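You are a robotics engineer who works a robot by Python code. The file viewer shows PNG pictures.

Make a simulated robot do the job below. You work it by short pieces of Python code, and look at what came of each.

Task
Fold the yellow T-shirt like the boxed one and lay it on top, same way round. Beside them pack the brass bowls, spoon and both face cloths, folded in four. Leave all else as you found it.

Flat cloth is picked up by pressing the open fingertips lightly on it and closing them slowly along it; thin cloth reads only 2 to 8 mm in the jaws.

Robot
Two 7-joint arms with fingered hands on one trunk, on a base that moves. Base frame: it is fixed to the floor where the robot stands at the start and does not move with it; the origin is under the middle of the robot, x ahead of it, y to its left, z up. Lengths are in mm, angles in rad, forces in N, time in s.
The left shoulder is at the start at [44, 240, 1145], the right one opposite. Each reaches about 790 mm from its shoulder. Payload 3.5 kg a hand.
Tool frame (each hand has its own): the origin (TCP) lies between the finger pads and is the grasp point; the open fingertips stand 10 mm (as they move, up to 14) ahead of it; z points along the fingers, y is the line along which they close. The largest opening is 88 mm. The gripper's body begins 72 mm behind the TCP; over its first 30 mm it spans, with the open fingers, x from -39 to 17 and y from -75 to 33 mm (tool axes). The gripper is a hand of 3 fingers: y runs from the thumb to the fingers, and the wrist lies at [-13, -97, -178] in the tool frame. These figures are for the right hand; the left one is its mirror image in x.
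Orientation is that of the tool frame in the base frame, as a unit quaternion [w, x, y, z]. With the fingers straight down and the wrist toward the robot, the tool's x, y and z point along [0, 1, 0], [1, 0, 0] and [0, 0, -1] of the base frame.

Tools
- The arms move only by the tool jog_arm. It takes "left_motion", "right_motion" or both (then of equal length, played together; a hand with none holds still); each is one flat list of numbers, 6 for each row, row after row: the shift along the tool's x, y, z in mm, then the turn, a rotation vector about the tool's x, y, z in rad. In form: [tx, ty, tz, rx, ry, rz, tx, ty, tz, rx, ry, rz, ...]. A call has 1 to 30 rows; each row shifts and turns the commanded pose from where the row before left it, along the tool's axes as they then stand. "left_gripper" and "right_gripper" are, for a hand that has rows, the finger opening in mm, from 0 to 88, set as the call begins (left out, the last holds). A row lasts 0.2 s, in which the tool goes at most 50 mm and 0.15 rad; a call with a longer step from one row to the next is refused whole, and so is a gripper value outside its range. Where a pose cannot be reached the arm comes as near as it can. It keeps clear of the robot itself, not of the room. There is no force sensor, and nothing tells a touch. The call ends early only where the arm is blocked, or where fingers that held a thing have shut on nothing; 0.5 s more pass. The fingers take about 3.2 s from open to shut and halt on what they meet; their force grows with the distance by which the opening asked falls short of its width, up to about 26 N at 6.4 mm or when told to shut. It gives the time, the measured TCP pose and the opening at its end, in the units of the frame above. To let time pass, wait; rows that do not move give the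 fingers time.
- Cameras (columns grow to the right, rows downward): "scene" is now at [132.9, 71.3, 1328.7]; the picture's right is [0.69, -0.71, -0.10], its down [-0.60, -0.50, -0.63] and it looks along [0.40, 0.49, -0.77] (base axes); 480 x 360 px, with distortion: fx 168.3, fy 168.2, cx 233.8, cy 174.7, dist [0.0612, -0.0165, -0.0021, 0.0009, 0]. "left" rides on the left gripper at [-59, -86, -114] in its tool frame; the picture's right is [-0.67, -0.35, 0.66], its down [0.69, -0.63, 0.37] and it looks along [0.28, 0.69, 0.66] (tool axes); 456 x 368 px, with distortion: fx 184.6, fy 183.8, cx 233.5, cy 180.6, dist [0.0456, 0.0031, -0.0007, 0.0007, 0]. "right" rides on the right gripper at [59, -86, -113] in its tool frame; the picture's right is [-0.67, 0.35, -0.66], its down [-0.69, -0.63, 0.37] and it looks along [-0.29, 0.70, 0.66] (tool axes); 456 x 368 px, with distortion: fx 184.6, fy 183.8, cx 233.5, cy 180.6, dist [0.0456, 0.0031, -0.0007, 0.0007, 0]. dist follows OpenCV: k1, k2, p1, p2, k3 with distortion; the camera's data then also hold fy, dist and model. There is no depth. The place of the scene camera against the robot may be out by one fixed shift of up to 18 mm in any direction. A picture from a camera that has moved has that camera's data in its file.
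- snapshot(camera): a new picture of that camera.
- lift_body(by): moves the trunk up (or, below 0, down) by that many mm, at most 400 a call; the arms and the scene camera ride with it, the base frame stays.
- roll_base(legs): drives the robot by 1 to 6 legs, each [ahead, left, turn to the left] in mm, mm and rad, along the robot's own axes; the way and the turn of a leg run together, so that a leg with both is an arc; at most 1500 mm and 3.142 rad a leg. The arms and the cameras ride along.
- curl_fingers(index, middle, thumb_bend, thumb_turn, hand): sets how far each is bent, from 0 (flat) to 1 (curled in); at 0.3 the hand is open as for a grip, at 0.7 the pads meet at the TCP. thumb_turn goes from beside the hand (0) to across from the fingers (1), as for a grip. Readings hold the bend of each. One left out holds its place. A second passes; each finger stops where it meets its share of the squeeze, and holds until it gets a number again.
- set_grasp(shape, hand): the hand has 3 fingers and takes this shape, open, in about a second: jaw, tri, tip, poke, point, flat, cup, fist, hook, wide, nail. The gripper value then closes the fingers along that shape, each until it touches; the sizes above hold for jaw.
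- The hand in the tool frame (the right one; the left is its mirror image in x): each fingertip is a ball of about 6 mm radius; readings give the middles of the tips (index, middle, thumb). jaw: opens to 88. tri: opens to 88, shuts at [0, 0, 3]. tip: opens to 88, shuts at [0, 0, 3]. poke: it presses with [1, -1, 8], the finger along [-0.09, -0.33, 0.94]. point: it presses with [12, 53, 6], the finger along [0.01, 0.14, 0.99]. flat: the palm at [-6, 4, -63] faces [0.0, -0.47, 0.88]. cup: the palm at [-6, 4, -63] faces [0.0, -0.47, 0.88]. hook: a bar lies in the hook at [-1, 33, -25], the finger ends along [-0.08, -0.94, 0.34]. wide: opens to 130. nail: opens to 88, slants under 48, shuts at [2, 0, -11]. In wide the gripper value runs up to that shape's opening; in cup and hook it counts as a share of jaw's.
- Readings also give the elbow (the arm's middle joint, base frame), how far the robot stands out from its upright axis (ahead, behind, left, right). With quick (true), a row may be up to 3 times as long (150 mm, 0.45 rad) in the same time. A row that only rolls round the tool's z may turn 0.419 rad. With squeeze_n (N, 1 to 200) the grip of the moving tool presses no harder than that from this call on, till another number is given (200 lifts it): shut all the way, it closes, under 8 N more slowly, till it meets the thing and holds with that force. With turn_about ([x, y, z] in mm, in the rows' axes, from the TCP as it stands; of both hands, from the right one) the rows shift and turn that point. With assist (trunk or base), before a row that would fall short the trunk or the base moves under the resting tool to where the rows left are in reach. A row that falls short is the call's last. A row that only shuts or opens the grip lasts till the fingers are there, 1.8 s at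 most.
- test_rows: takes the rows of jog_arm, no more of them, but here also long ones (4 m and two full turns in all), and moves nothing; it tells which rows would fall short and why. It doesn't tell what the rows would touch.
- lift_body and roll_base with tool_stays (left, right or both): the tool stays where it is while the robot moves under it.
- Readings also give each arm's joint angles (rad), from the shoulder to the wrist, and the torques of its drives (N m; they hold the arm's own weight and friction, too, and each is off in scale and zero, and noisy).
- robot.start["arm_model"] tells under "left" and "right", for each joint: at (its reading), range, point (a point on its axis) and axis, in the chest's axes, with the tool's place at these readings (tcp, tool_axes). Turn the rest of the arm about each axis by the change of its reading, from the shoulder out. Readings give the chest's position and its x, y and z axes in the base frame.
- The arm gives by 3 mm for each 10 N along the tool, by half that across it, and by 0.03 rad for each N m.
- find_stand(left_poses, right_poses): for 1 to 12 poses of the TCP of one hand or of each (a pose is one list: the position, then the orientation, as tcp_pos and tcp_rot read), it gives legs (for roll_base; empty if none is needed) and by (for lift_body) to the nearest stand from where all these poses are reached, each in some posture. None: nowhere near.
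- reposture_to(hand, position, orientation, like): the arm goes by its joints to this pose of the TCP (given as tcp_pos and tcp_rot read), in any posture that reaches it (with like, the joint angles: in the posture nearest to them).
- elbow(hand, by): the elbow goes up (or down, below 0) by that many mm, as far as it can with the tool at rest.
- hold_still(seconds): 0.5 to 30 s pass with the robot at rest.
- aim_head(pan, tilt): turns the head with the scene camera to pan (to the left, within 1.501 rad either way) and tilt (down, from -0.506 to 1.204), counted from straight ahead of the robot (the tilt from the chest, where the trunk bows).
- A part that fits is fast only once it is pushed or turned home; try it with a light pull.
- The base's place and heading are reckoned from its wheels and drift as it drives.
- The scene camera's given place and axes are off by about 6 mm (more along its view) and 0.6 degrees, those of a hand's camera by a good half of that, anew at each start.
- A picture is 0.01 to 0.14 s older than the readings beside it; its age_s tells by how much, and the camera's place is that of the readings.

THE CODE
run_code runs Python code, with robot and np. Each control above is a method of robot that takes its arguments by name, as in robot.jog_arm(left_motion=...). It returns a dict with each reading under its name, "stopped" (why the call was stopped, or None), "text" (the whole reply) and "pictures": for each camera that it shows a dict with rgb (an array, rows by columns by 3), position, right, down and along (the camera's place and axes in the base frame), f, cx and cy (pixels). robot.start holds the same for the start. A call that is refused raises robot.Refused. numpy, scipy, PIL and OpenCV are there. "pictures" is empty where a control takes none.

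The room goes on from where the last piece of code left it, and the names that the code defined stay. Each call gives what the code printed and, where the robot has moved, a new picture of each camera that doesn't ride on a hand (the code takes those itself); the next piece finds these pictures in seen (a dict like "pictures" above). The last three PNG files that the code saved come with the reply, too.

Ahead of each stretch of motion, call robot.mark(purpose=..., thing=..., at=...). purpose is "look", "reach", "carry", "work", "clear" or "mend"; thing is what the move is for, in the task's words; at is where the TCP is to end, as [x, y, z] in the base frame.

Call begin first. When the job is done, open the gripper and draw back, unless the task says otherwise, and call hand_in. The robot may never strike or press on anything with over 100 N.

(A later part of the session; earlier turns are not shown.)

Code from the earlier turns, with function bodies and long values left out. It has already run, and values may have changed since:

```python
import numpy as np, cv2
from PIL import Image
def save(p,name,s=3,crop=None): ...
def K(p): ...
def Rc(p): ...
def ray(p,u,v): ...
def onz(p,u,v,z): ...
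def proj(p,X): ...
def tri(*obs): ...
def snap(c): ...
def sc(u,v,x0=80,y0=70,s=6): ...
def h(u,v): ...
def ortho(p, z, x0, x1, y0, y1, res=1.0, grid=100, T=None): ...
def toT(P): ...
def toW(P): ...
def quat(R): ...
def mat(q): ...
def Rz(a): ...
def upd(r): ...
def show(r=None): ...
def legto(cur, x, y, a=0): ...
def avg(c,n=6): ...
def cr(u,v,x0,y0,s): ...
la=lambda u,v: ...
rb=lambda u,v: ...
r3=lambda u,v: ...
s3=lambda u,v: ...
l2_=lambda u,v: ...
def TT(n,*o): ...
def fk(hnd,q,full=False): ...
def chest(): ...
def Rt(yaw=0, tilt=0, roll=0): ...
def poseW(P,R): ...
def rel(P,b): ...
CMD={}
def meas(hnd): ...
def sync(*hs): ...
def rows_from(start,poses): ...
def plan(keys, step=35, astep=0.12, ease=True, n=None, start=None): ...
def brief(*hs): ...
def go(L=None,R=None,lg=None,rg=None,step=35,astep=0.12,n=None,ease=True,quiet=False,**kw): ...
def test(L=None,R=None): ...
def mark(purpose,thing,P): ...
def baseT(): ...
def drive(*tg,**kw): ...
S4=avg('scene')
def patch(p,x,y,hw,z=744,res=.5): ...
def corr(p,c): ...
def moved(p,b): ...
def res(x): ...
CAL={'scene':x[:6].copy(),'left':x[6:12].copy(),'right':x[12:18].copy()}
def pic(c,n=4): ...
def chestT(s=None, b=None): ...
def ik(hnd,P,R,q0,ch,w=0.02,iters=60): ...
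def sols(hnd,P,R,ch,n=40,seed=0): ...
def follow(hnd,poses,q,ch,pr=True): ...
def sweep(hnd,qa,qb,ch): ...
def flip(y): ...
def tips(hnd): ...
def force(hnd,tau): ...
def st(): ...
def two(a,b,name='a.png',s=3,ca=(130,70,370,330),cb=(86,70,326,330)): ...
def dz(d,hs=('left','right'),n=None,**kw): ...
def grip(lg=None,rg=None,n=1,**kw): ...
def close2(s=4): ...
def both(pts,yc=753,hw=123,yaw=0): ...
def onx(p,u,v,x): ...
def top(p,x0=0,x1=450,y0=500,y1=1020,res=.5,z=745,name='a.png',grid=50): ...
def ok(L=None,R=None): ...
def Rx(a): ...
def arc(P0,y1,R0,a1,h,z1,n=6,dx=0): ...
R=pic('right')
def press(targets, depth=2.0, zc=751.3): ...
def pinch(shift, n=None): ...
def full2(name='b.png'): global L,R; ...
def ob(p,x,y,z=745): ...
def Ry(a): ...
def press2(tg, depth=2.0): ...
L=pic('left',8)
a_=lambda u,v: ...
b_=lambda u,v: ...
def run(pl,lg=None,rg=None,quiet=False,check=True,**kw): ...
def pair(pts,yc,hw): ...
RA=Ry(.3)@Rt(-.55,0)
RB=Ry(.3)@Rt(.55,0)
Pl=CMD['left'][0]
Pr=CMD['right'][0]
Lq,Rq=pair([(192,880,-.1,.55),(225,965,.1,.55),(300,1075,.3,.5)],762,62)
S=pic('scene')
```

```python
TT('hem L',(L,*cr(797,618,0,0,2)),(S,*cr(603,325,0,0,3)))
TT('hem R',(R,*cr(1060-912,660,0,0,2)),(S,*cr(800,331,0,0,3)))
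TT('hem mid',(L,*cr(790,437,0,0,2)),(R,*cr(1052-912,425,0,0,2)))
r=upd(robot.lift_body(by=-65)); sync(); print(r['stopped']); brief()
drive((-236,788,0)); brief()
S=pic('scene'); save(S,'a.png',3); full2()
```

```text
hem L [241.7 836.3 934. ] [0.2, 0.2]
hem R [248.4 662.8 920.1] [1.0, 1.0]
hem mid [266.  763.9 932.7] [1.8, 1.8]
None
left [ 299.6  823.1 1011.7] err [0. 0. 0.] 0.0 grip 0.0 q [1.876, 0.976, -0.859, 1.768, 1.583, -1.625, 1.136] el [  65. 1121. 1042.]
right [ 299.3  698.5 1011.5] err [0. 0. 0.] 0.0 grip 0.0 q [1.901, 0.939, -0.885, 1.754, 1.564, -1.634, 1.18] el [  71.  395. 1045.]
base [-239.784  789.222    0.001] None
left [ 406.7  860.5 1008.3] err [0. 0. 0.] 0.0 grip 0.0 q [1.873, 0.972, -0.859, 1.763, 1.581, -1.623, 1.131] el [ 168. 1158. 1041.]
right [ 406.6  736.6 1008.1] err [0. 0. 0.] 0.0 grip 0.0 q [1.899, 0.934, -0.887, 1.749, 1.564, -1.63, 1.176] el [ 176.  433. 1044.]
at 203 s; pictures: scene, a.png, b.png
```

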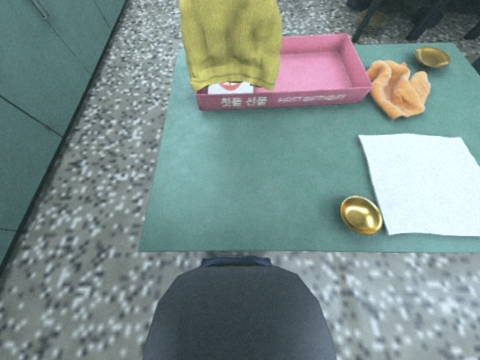

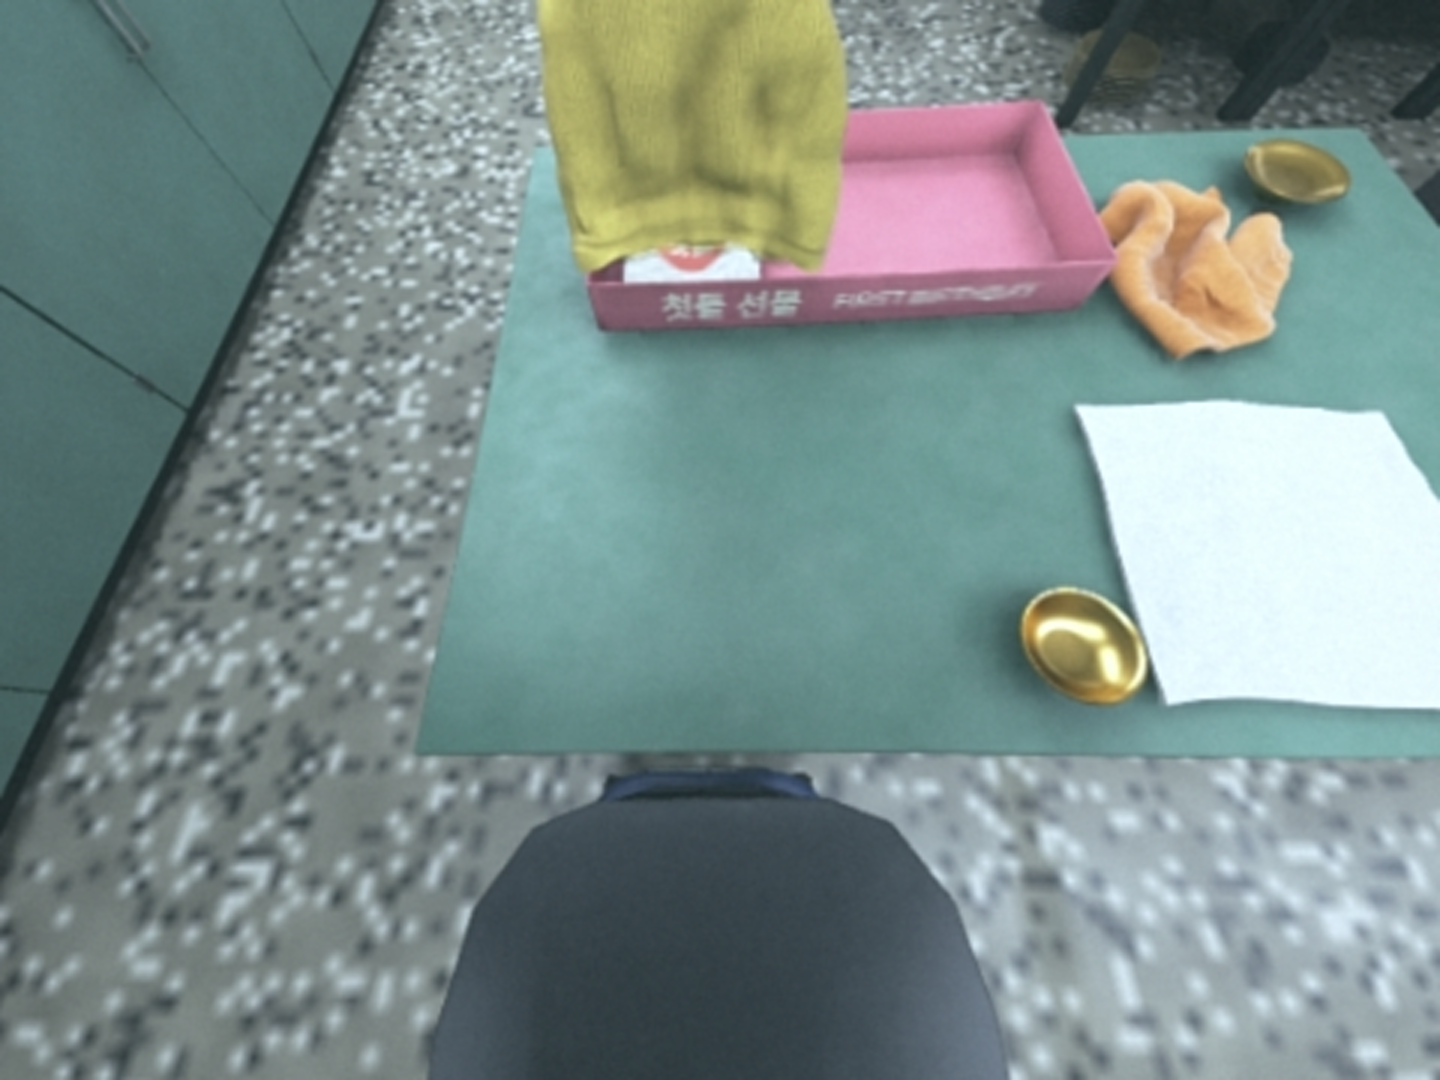

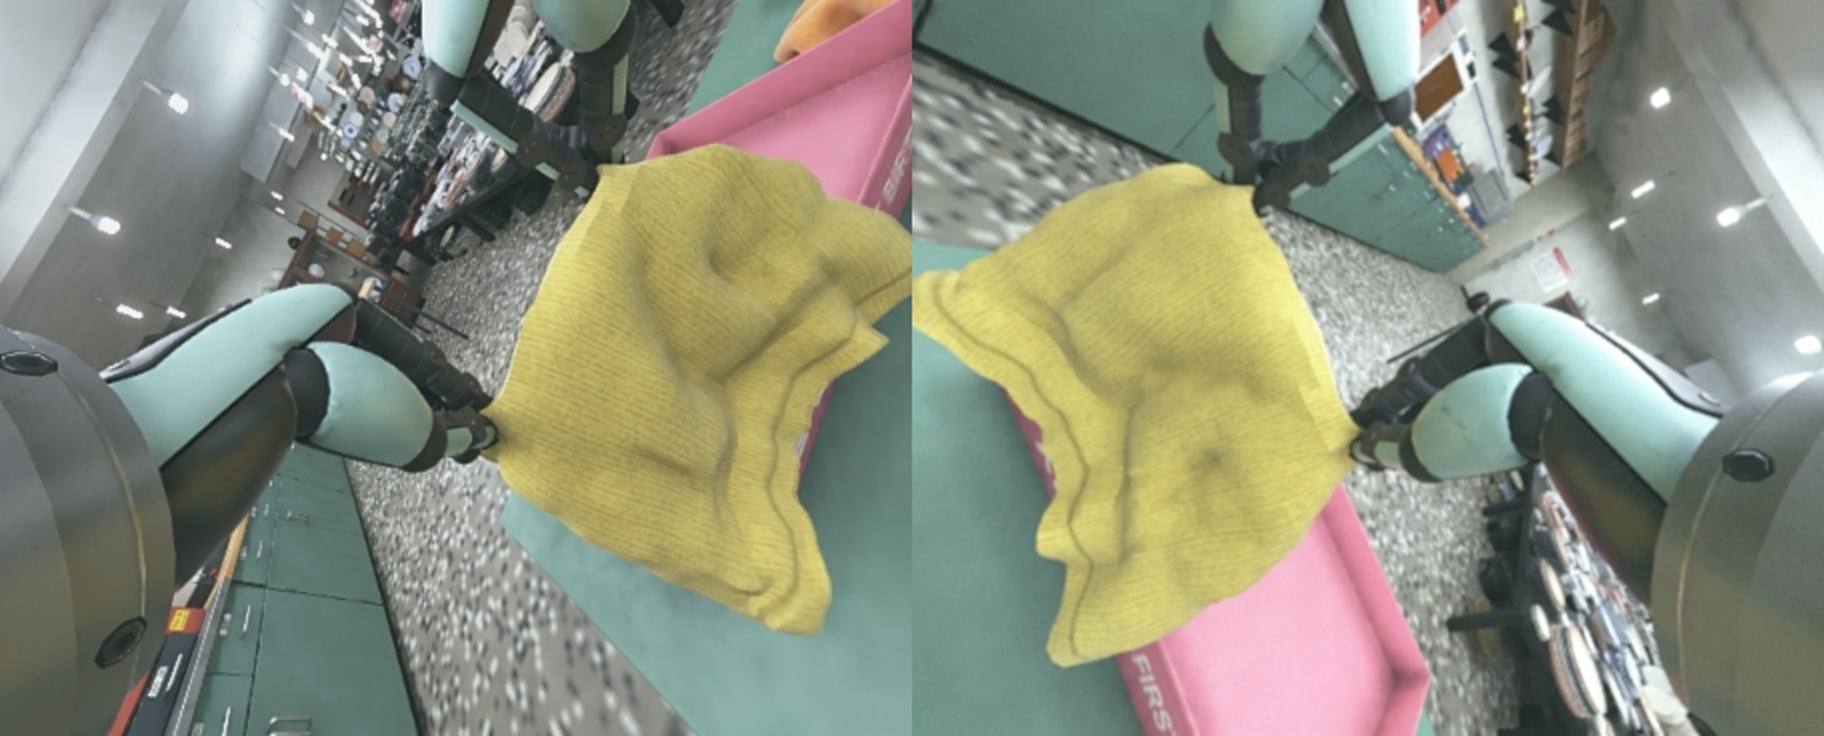

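```python
def pair2(pts,yc,hw):
    return [([x,yc+hw,z],Ry(-t)@Rt(-yw,0)) for x,z,t,yw in pts],[([x,yc-hw,z],Ry(-t)@Rt(yw,0)) for x,z,t,yw in pts]
for x in (590,610,625,640):
  for t in (1.0,1.25):
    Lq,Rq=pair([(500,1005,.7,.5),(x,960,t,.5)],799,62); pl=plan({'left':Lq,'right':Rq},24); print(x,t,ok(pl['left'],pl['right']))
a=top(S,-20,720,350,1020,1.0,z=741.3,name=None); b=top(corr(S4,CAL['scene']),-20,720,350,1020,1.0,z=741.3,name=None)
Image.fromarray(np.hstack([a,b])).save('a.png')
```

```text
590 1.0 True
590 1.25 True
610 1.0 True
610 1.25 True
625 1.0 True
625 1.25 True
640 1.0 True
640 1.25 True
at 203 s; pictures: scene, a.png
```

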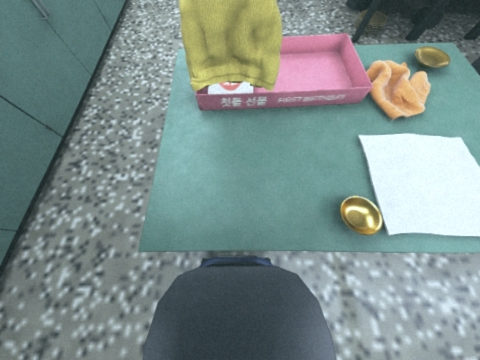

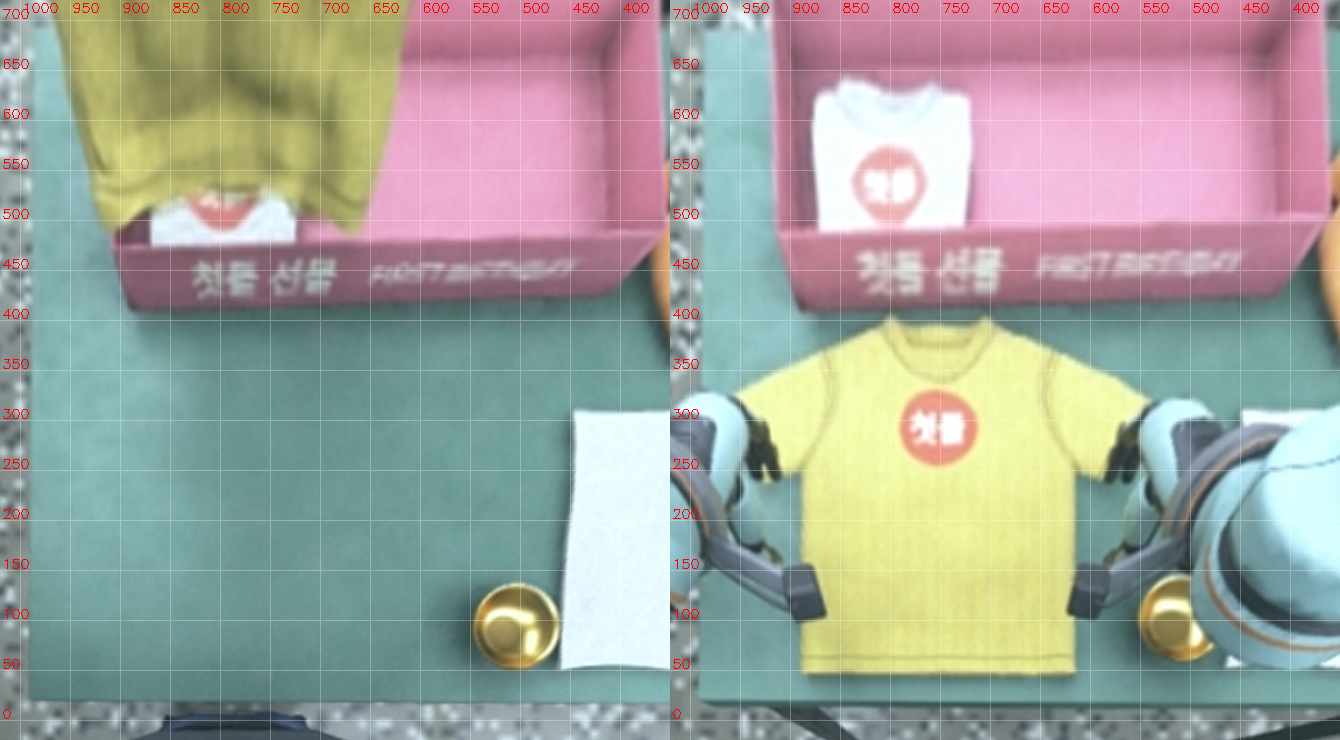

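```python
mark('carry','yellow T-shirt',[600,861,1000])
Lq,Rq=pair([(500,1010,.7,.5),(600,1000,1.15,.5)],799,63); go(Lq,Rq,step=22,astep=.1)
S=pic('scene'); save(S,'a.png',5,(130,0,380,140)); full2()
```

```text
left [ 598.4  862.  1001.3] err [-1.6  0.   1.3] 0.002 grip 0.0 q [1.569, 0.653, -0.742, 1.269, 0.019, -0.599, 0.901] el [ 188. 1100.  928.]
right [ 599.   735.8 1001.4] err [-1.  -0.2  1.4] 0.004 grip 0.0 q [1.606, 0.63, -0.799, 1.244, -0.024, -0.632, 0.993] el [194. 489. 935.]
at 207 s; pictures: scene, a.png, b.png
```

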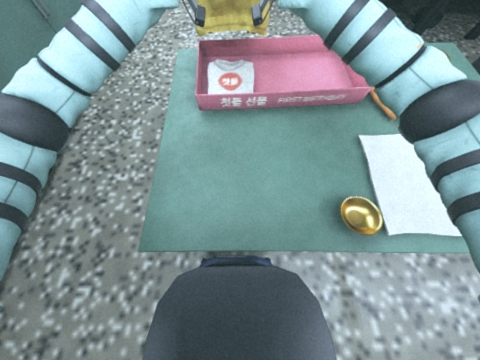

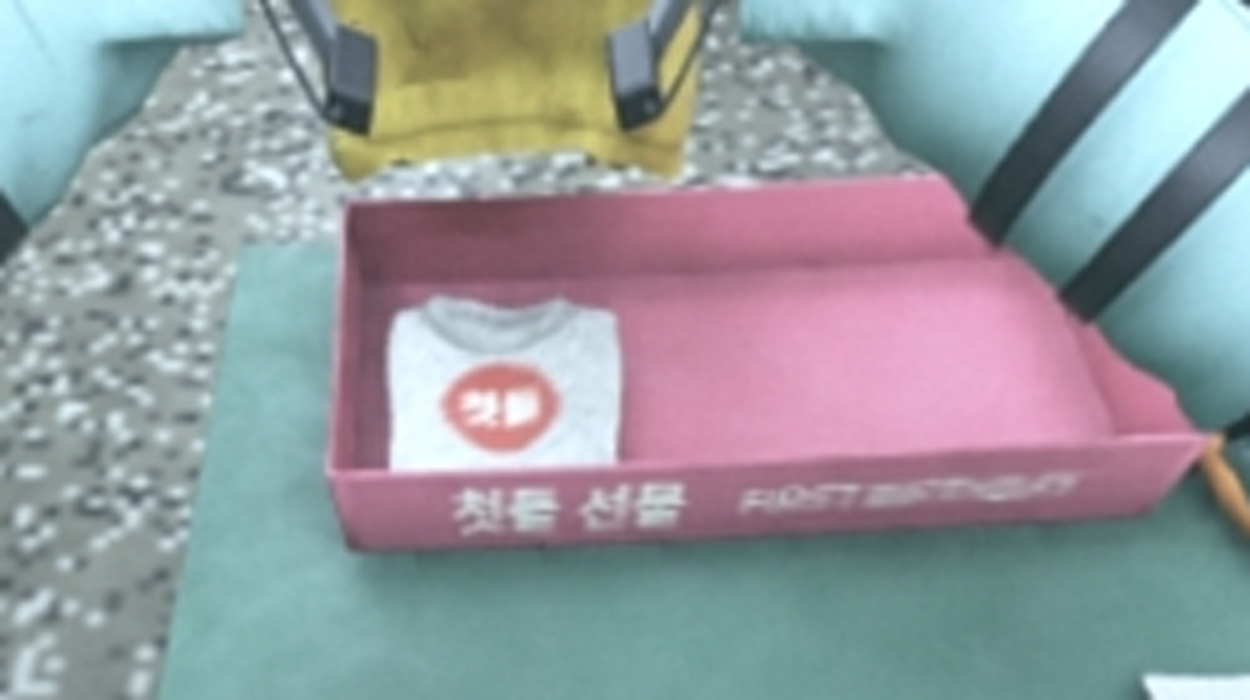

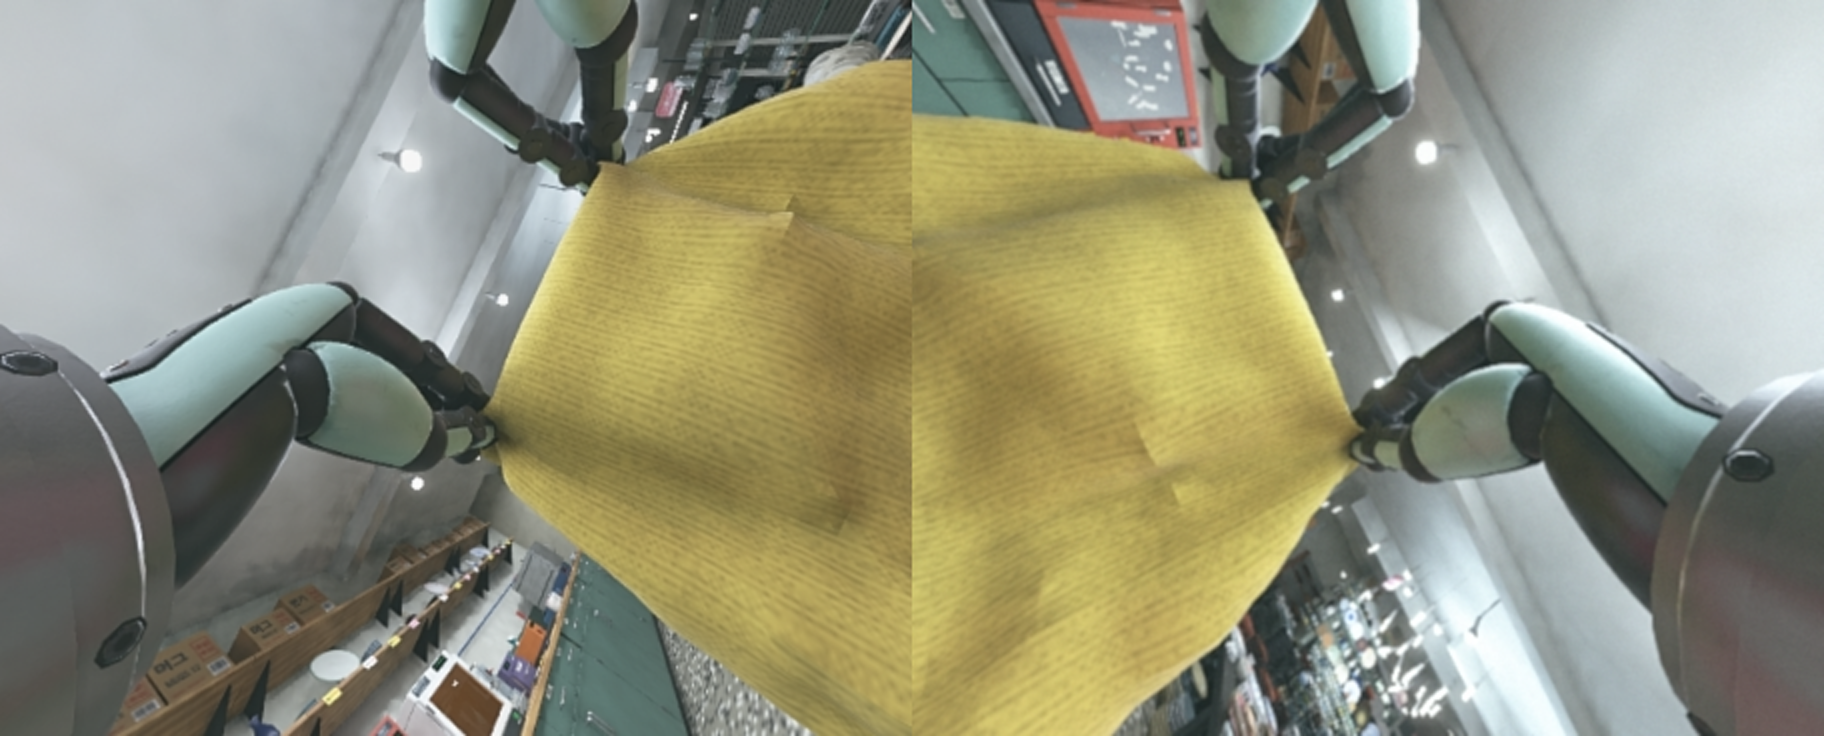

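```python
for nm,(u,v),H in(('hemL',(350,182),meas('left')[0]),('mid',(520,155),(meas('left')[0]+meas('right')[0])/2),('hemR',(678,178),meas('right')[0])):
    print(nm,[(lambda X:(X.round().tolist(),round(np.linalg.norm(X-H))))(toT(onz(S,*cr(u,v,130,0,5),z))) for z in (835,845,855,865)])
Image.fromarray(top(S,380,700,650,950,.4,z=760,name=None,grid=20)).save('a.png')
print([toT(onz(S,*cr(u,v,130,0,5),795)).round() for u,v in((347,203),(940,174),(332,470),(1210,435))])
```

```text
hemL [([588.0, 883.0, 835.0], 168), ([569.0, 880.0, 845.0], 160), ([550.0, 876.0, 855.0], 155), ([531.0, 873.0, 865.0], 152)]
mid [([612.0, 785.0, 835.0], 167), ([592.0, 785.0, 845.0], 157), ([573.0, 785.0, 855.0], 149), ([553.0, 785.0, 865.0], 144)]
hemR [([588.0, 695.0, 835.0], 172), ([569.0, 698.0, 845.0], 164), ([550.0, 701.0, 855.0], 158), ([532.0, 704.0, 865.0], 155)]
[array([641., 896., 795.]), array([659., 515., 795.]), array([413., 889., 795.]), array([424., 416., 795.])]
at 207 s; pictures: a.png
```

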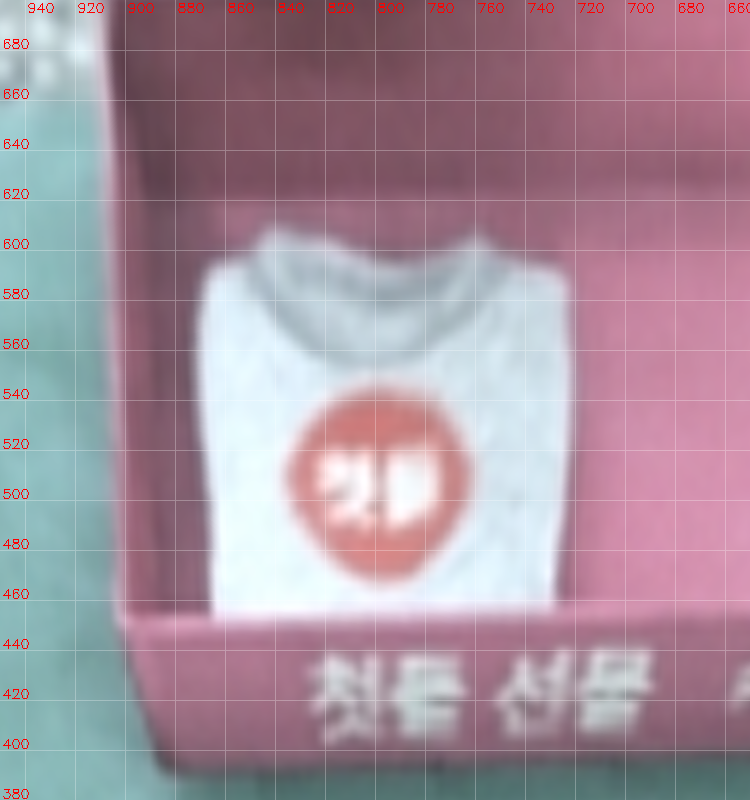

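```python
mark('carry','yellow T-shirt',[440,859,790])
Lq,Rq=pair([(632,975,1.15,.5),(630,925,1.15,.5),(575,910,1.05,.5)],798,63); go(Lq,Rq,step=18)
S=pic('scene'); save(S,'a.png',5,(130,0,380,140)); full2()
```

```text
left [573.  860.8 911.1] err [-2.  -0.2  1.1] 0.004 grip 0.0 q [1.389, 0.634, -0.724, 1.391, -0.017, -0.67, 0.939] el [ 169. 1110.  877.]
right [573.2 735.1 911. ] err [-1.8  0.1  1. ] 0.003 grip 0.0 q [1.431, 0.621, -0.789, 1.372, -0.042, -0.71, 1.021] el [177. 476. 885.]
at 211 s; pictures: scene, a.png, b.png
```

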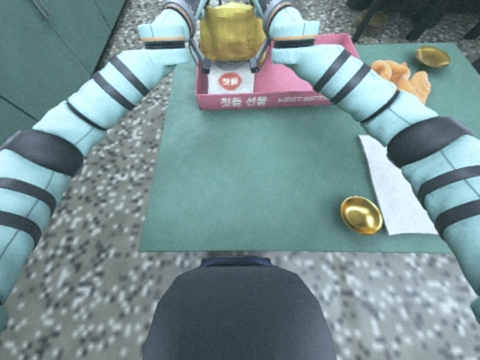

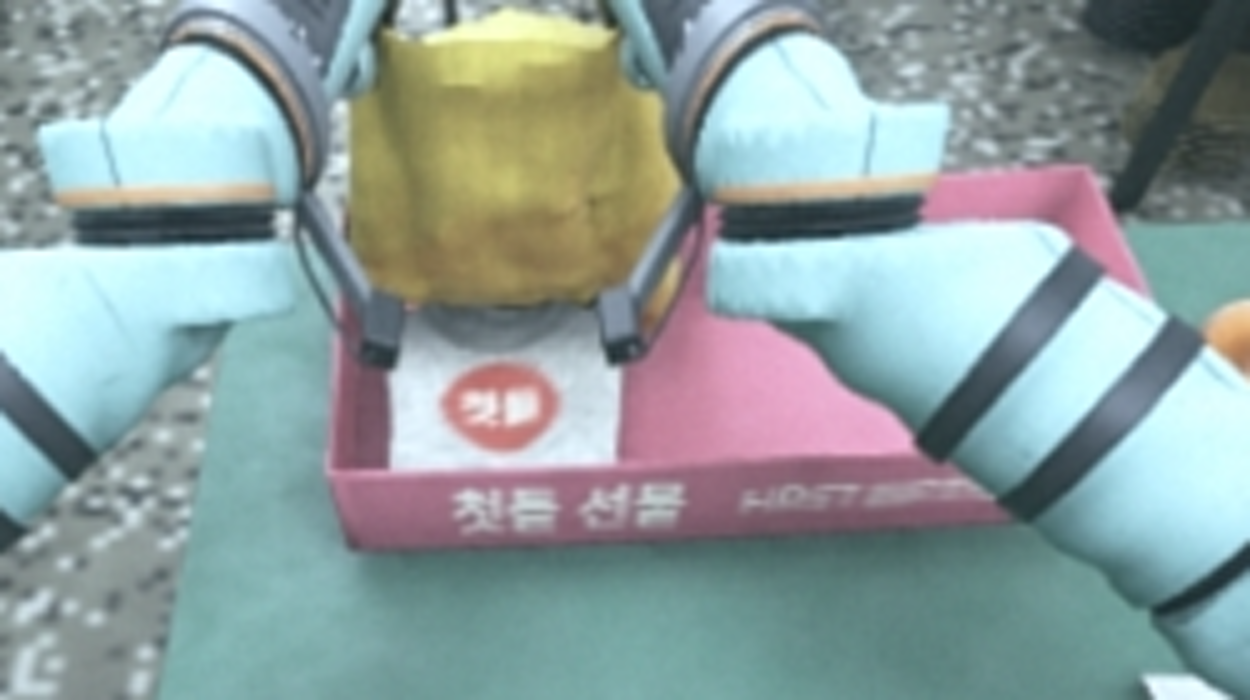

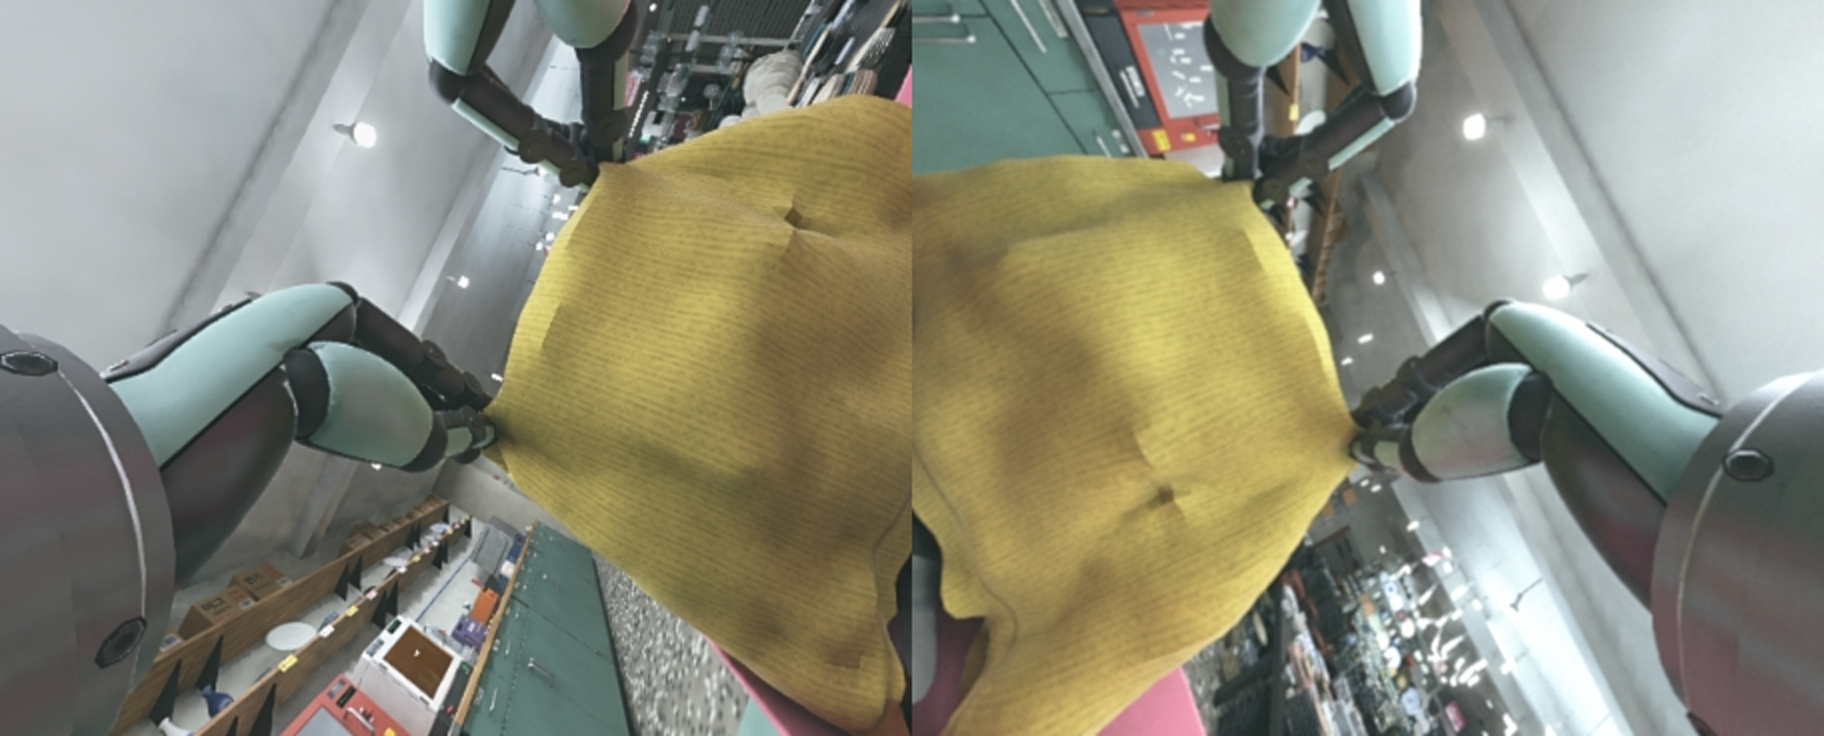

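```python
Lq,Rq=pair([(528,876,.85,.5),(485,835,.6,.5),(452,806,.4,.5)],799,63); go(Lq,Rq,step=18)
S=pic('scene'); save(S,'a.png',6,(150,0,350,140)); full2()
```

```text
left [450.1 862.1 807. ] err [-1.9  0.1  1. ] 0.005 grip 0.0 q [1.344, 0.799, -0.817, 1.761, 0.873, -1.264, 0.995] el [ 152. 1158.  885.]
right [451.  735.3 807.4] err [-1.  -0.7  1.4] 0.006 grip 0.0 q [1.382, 0.761, -0.857, 1.74, 0.853, -1.29, 1.042] el [162. 434. 888.]
at 214 s; pictures: scene, a.png, b.png
```

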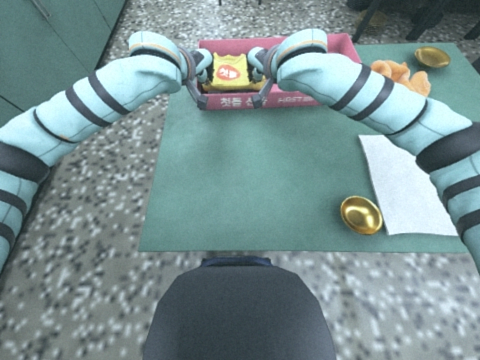

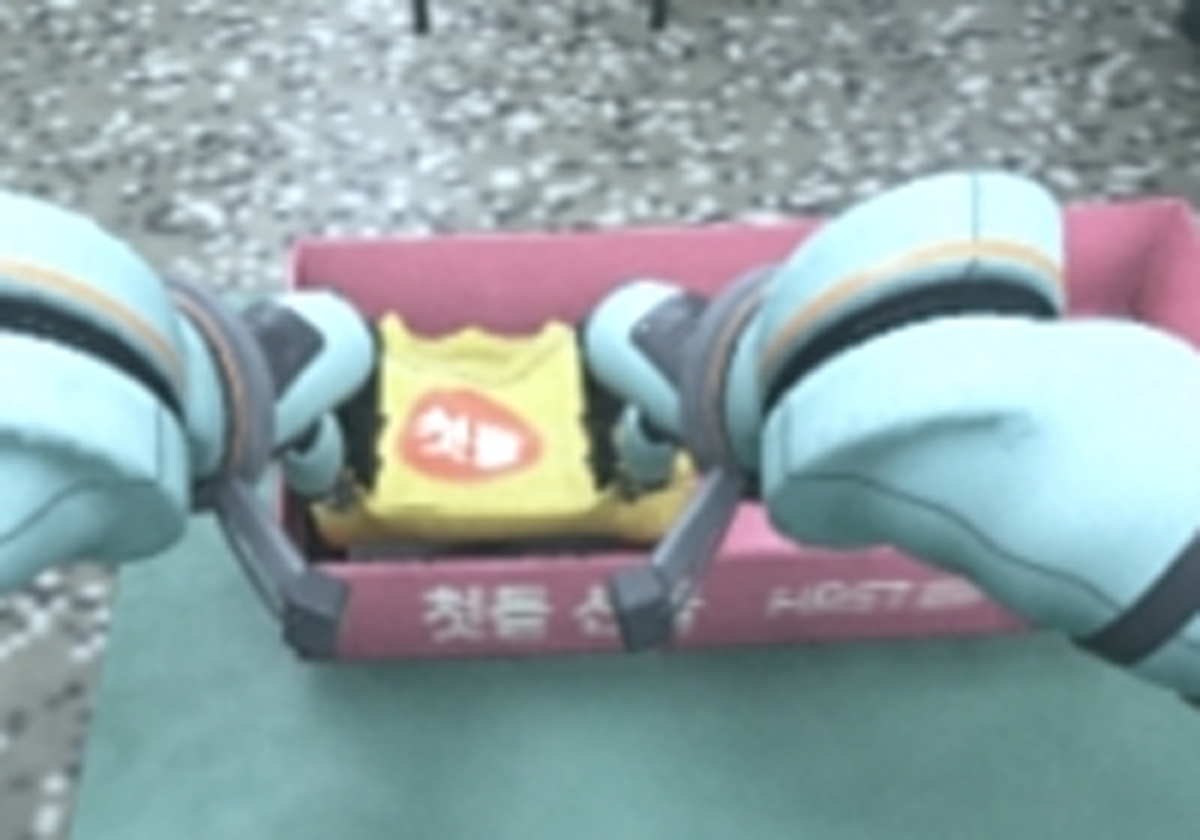

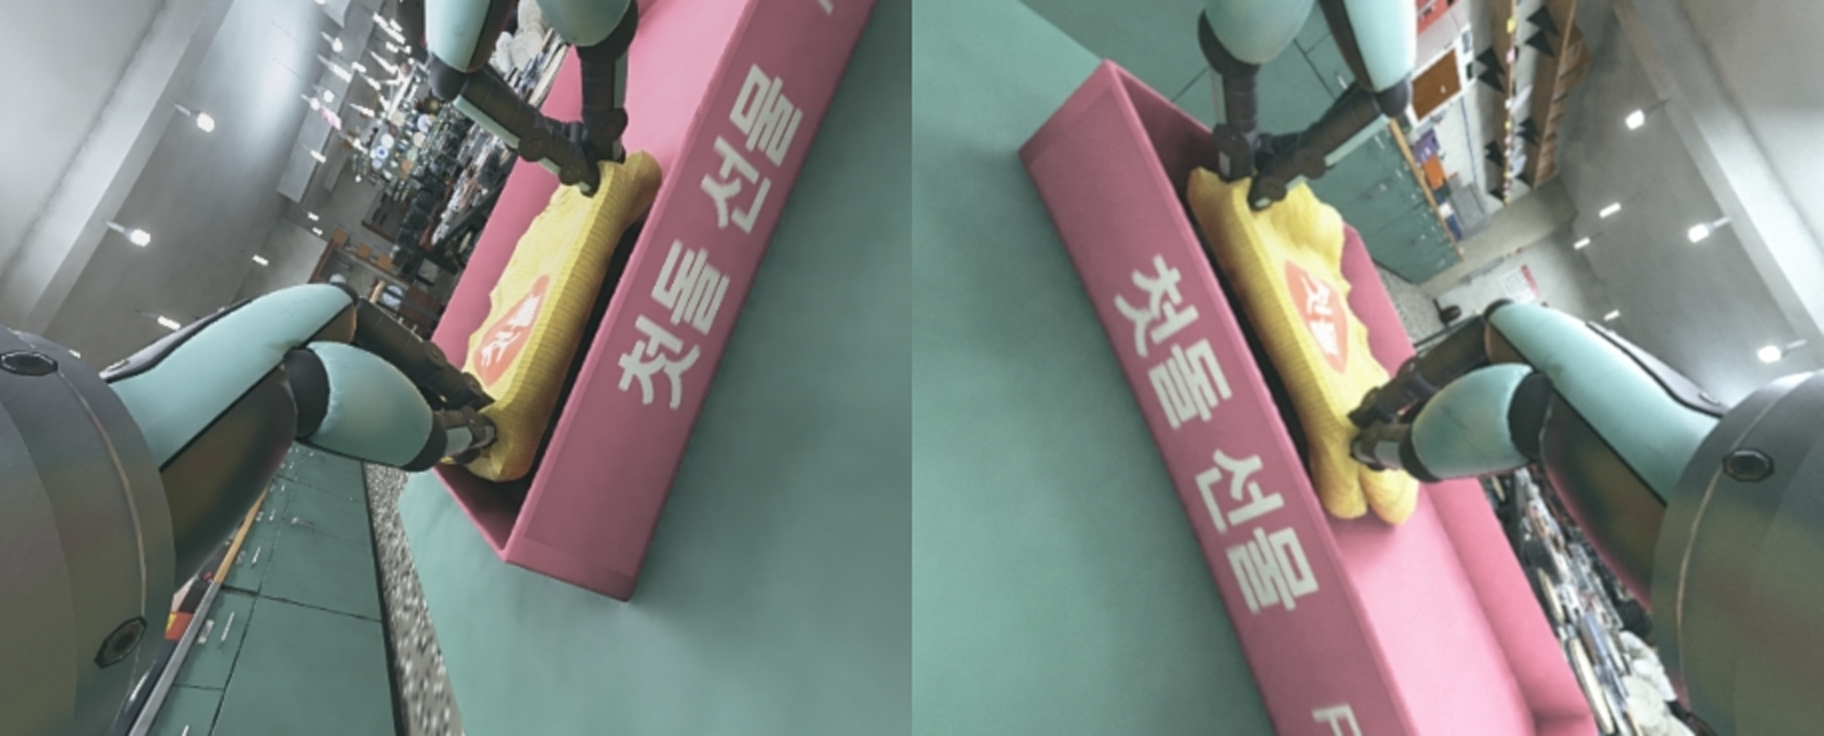

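```python
S=pic('scene',8);L=pic('left',8);R=pic('right',8)
TT('print',(S,*cr(468,437,150,0,6)),(L,*cr(510,328,0,0,2)),(R,*cr(1320-912,308,0,0,2)))
Image.fromarray(top(S,380,700,650,950,.4,z=780,name=None,grid=20)).save('a.png')
two(L,R,'b.png',s=5,ca=(200,50,360,270),cb=(120,60,280,280))
```

```text
print [504.3 804.4 787.9] [0.6, 1.6, 1.5]
at 214 s; pictures: a.png, b.png
```

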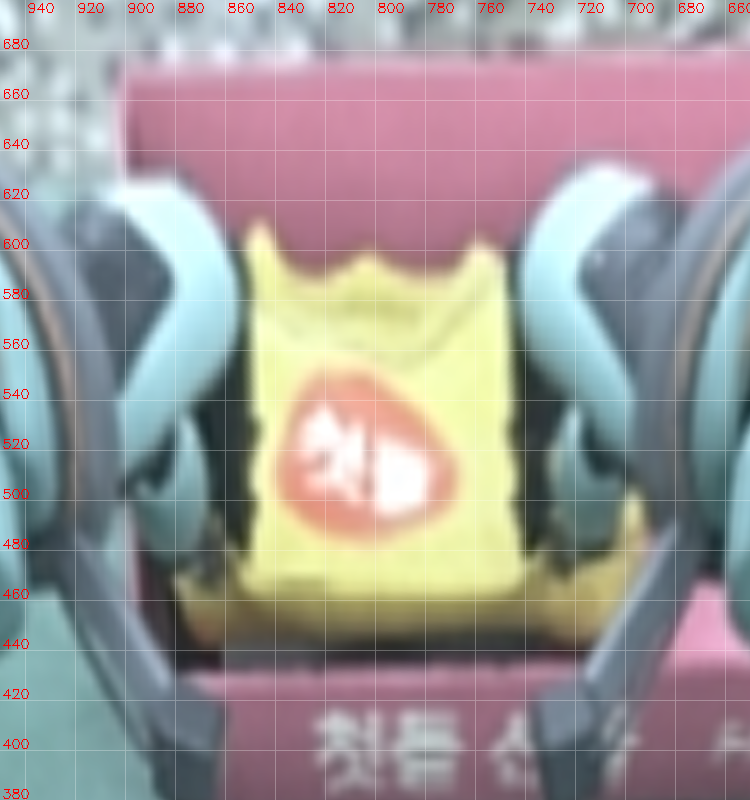

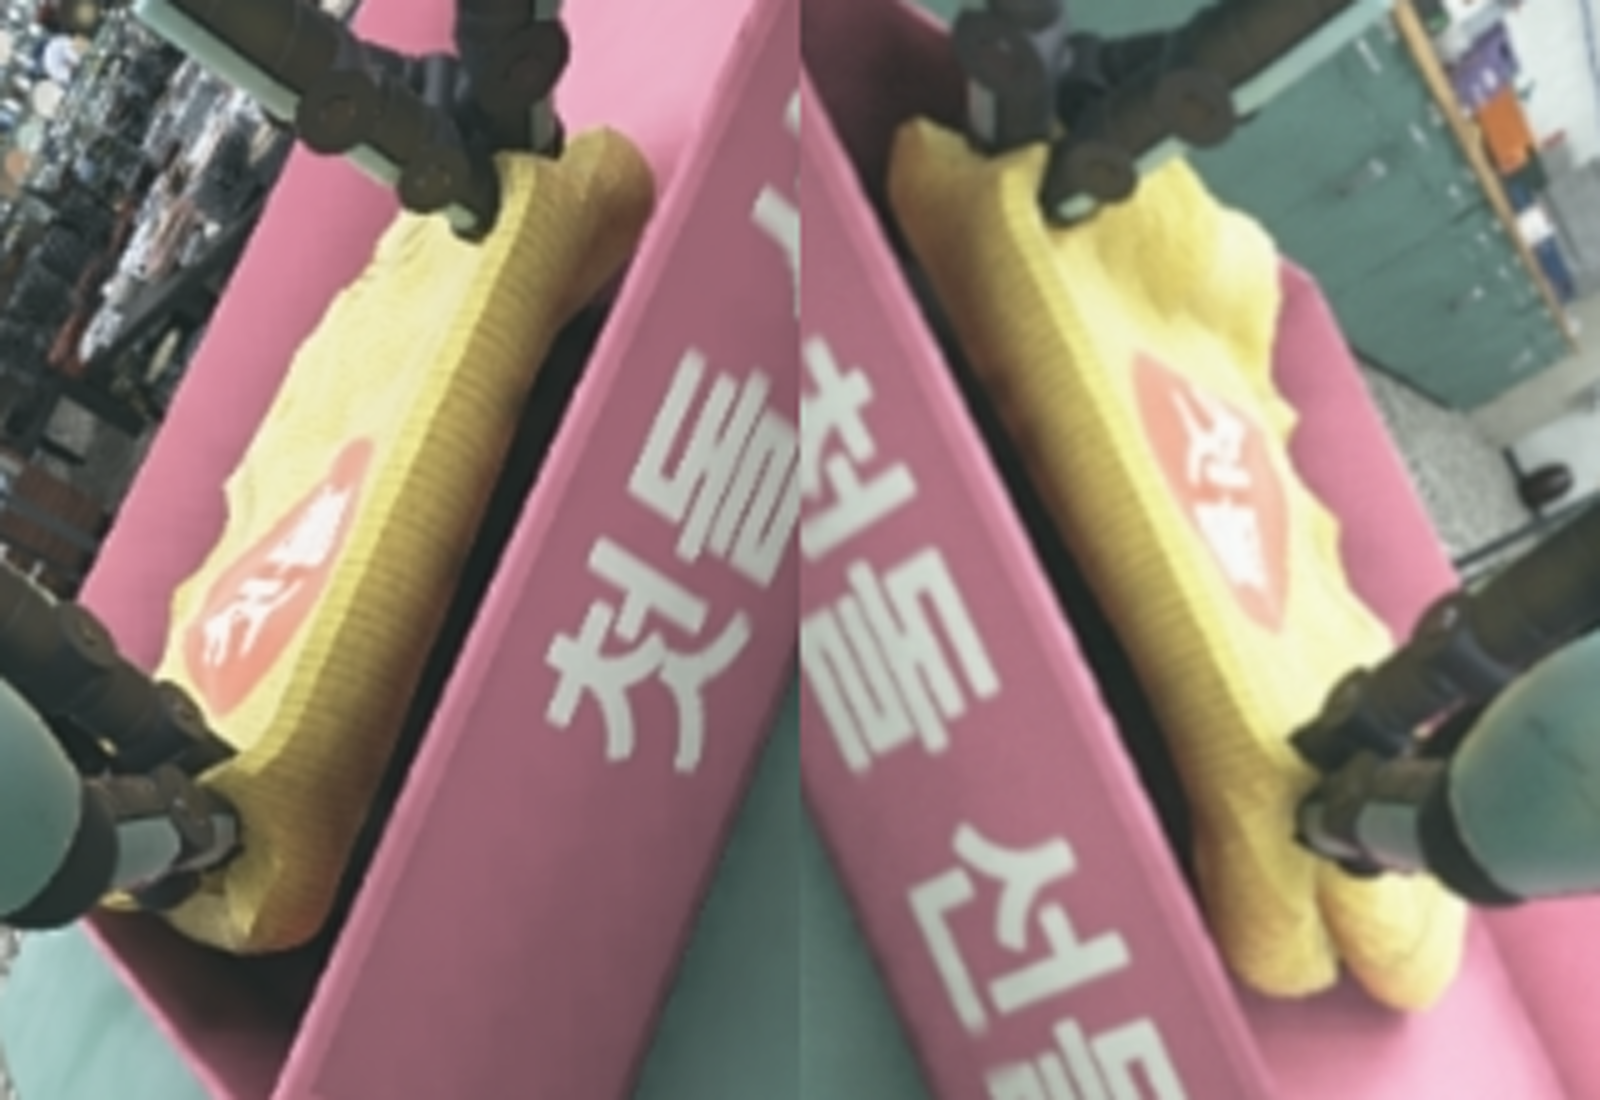

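```python
Lq,Rq=pair([(446,786,.25,.5)],798,64); go(Lq,Rq,step=10,quiet=True)
mark('clear','yellow T-shirt',[440,900,900])
Lq,Rq=pair([(446,788,.25,.5),(446,792,.25,.5)],798,65); go(Lq,Rq,lg=16,rg=16,n=4,ease=False,quiet=True)
Lq,Rq=pair([(446,820,.2,.5)],798,68); Lq+=[([440,905,900],Ry(-.05)@Rt(-.5,0))]; Rq+=[([440,670,900],Ry(-.05)@Rt(.5,0))]
go(Lq,Rq,step=30)
S=pic('scene',8); save(S,'a.png',8,(160,10,320,130)); full2()
Image.fromarray(np.hstack([top(p,380,680,640,940,.55,z=772,name=None,grid=20) for p in (L,S,R)])).save('c.png')
```

```text
left [438.2 905.  901.1] err [-1.8 -0.   1.1] 0.004 grip 17.6 q [1.616, 0.913, -0.752, 1.574, 1.634, -1.602, 0.897] el [ 169. 1164.  971.]
right [438.7 669.3 901.1] err [-1.3 -0.7  1.1] 0.003 grip 17.2 q [1.614, 0.929, -0.754, 1.583, 1.632, -1.6, 0.901] el [170. 411. 972.]
at 220 s; pictures: scene, a.png, b.png, c.png
```

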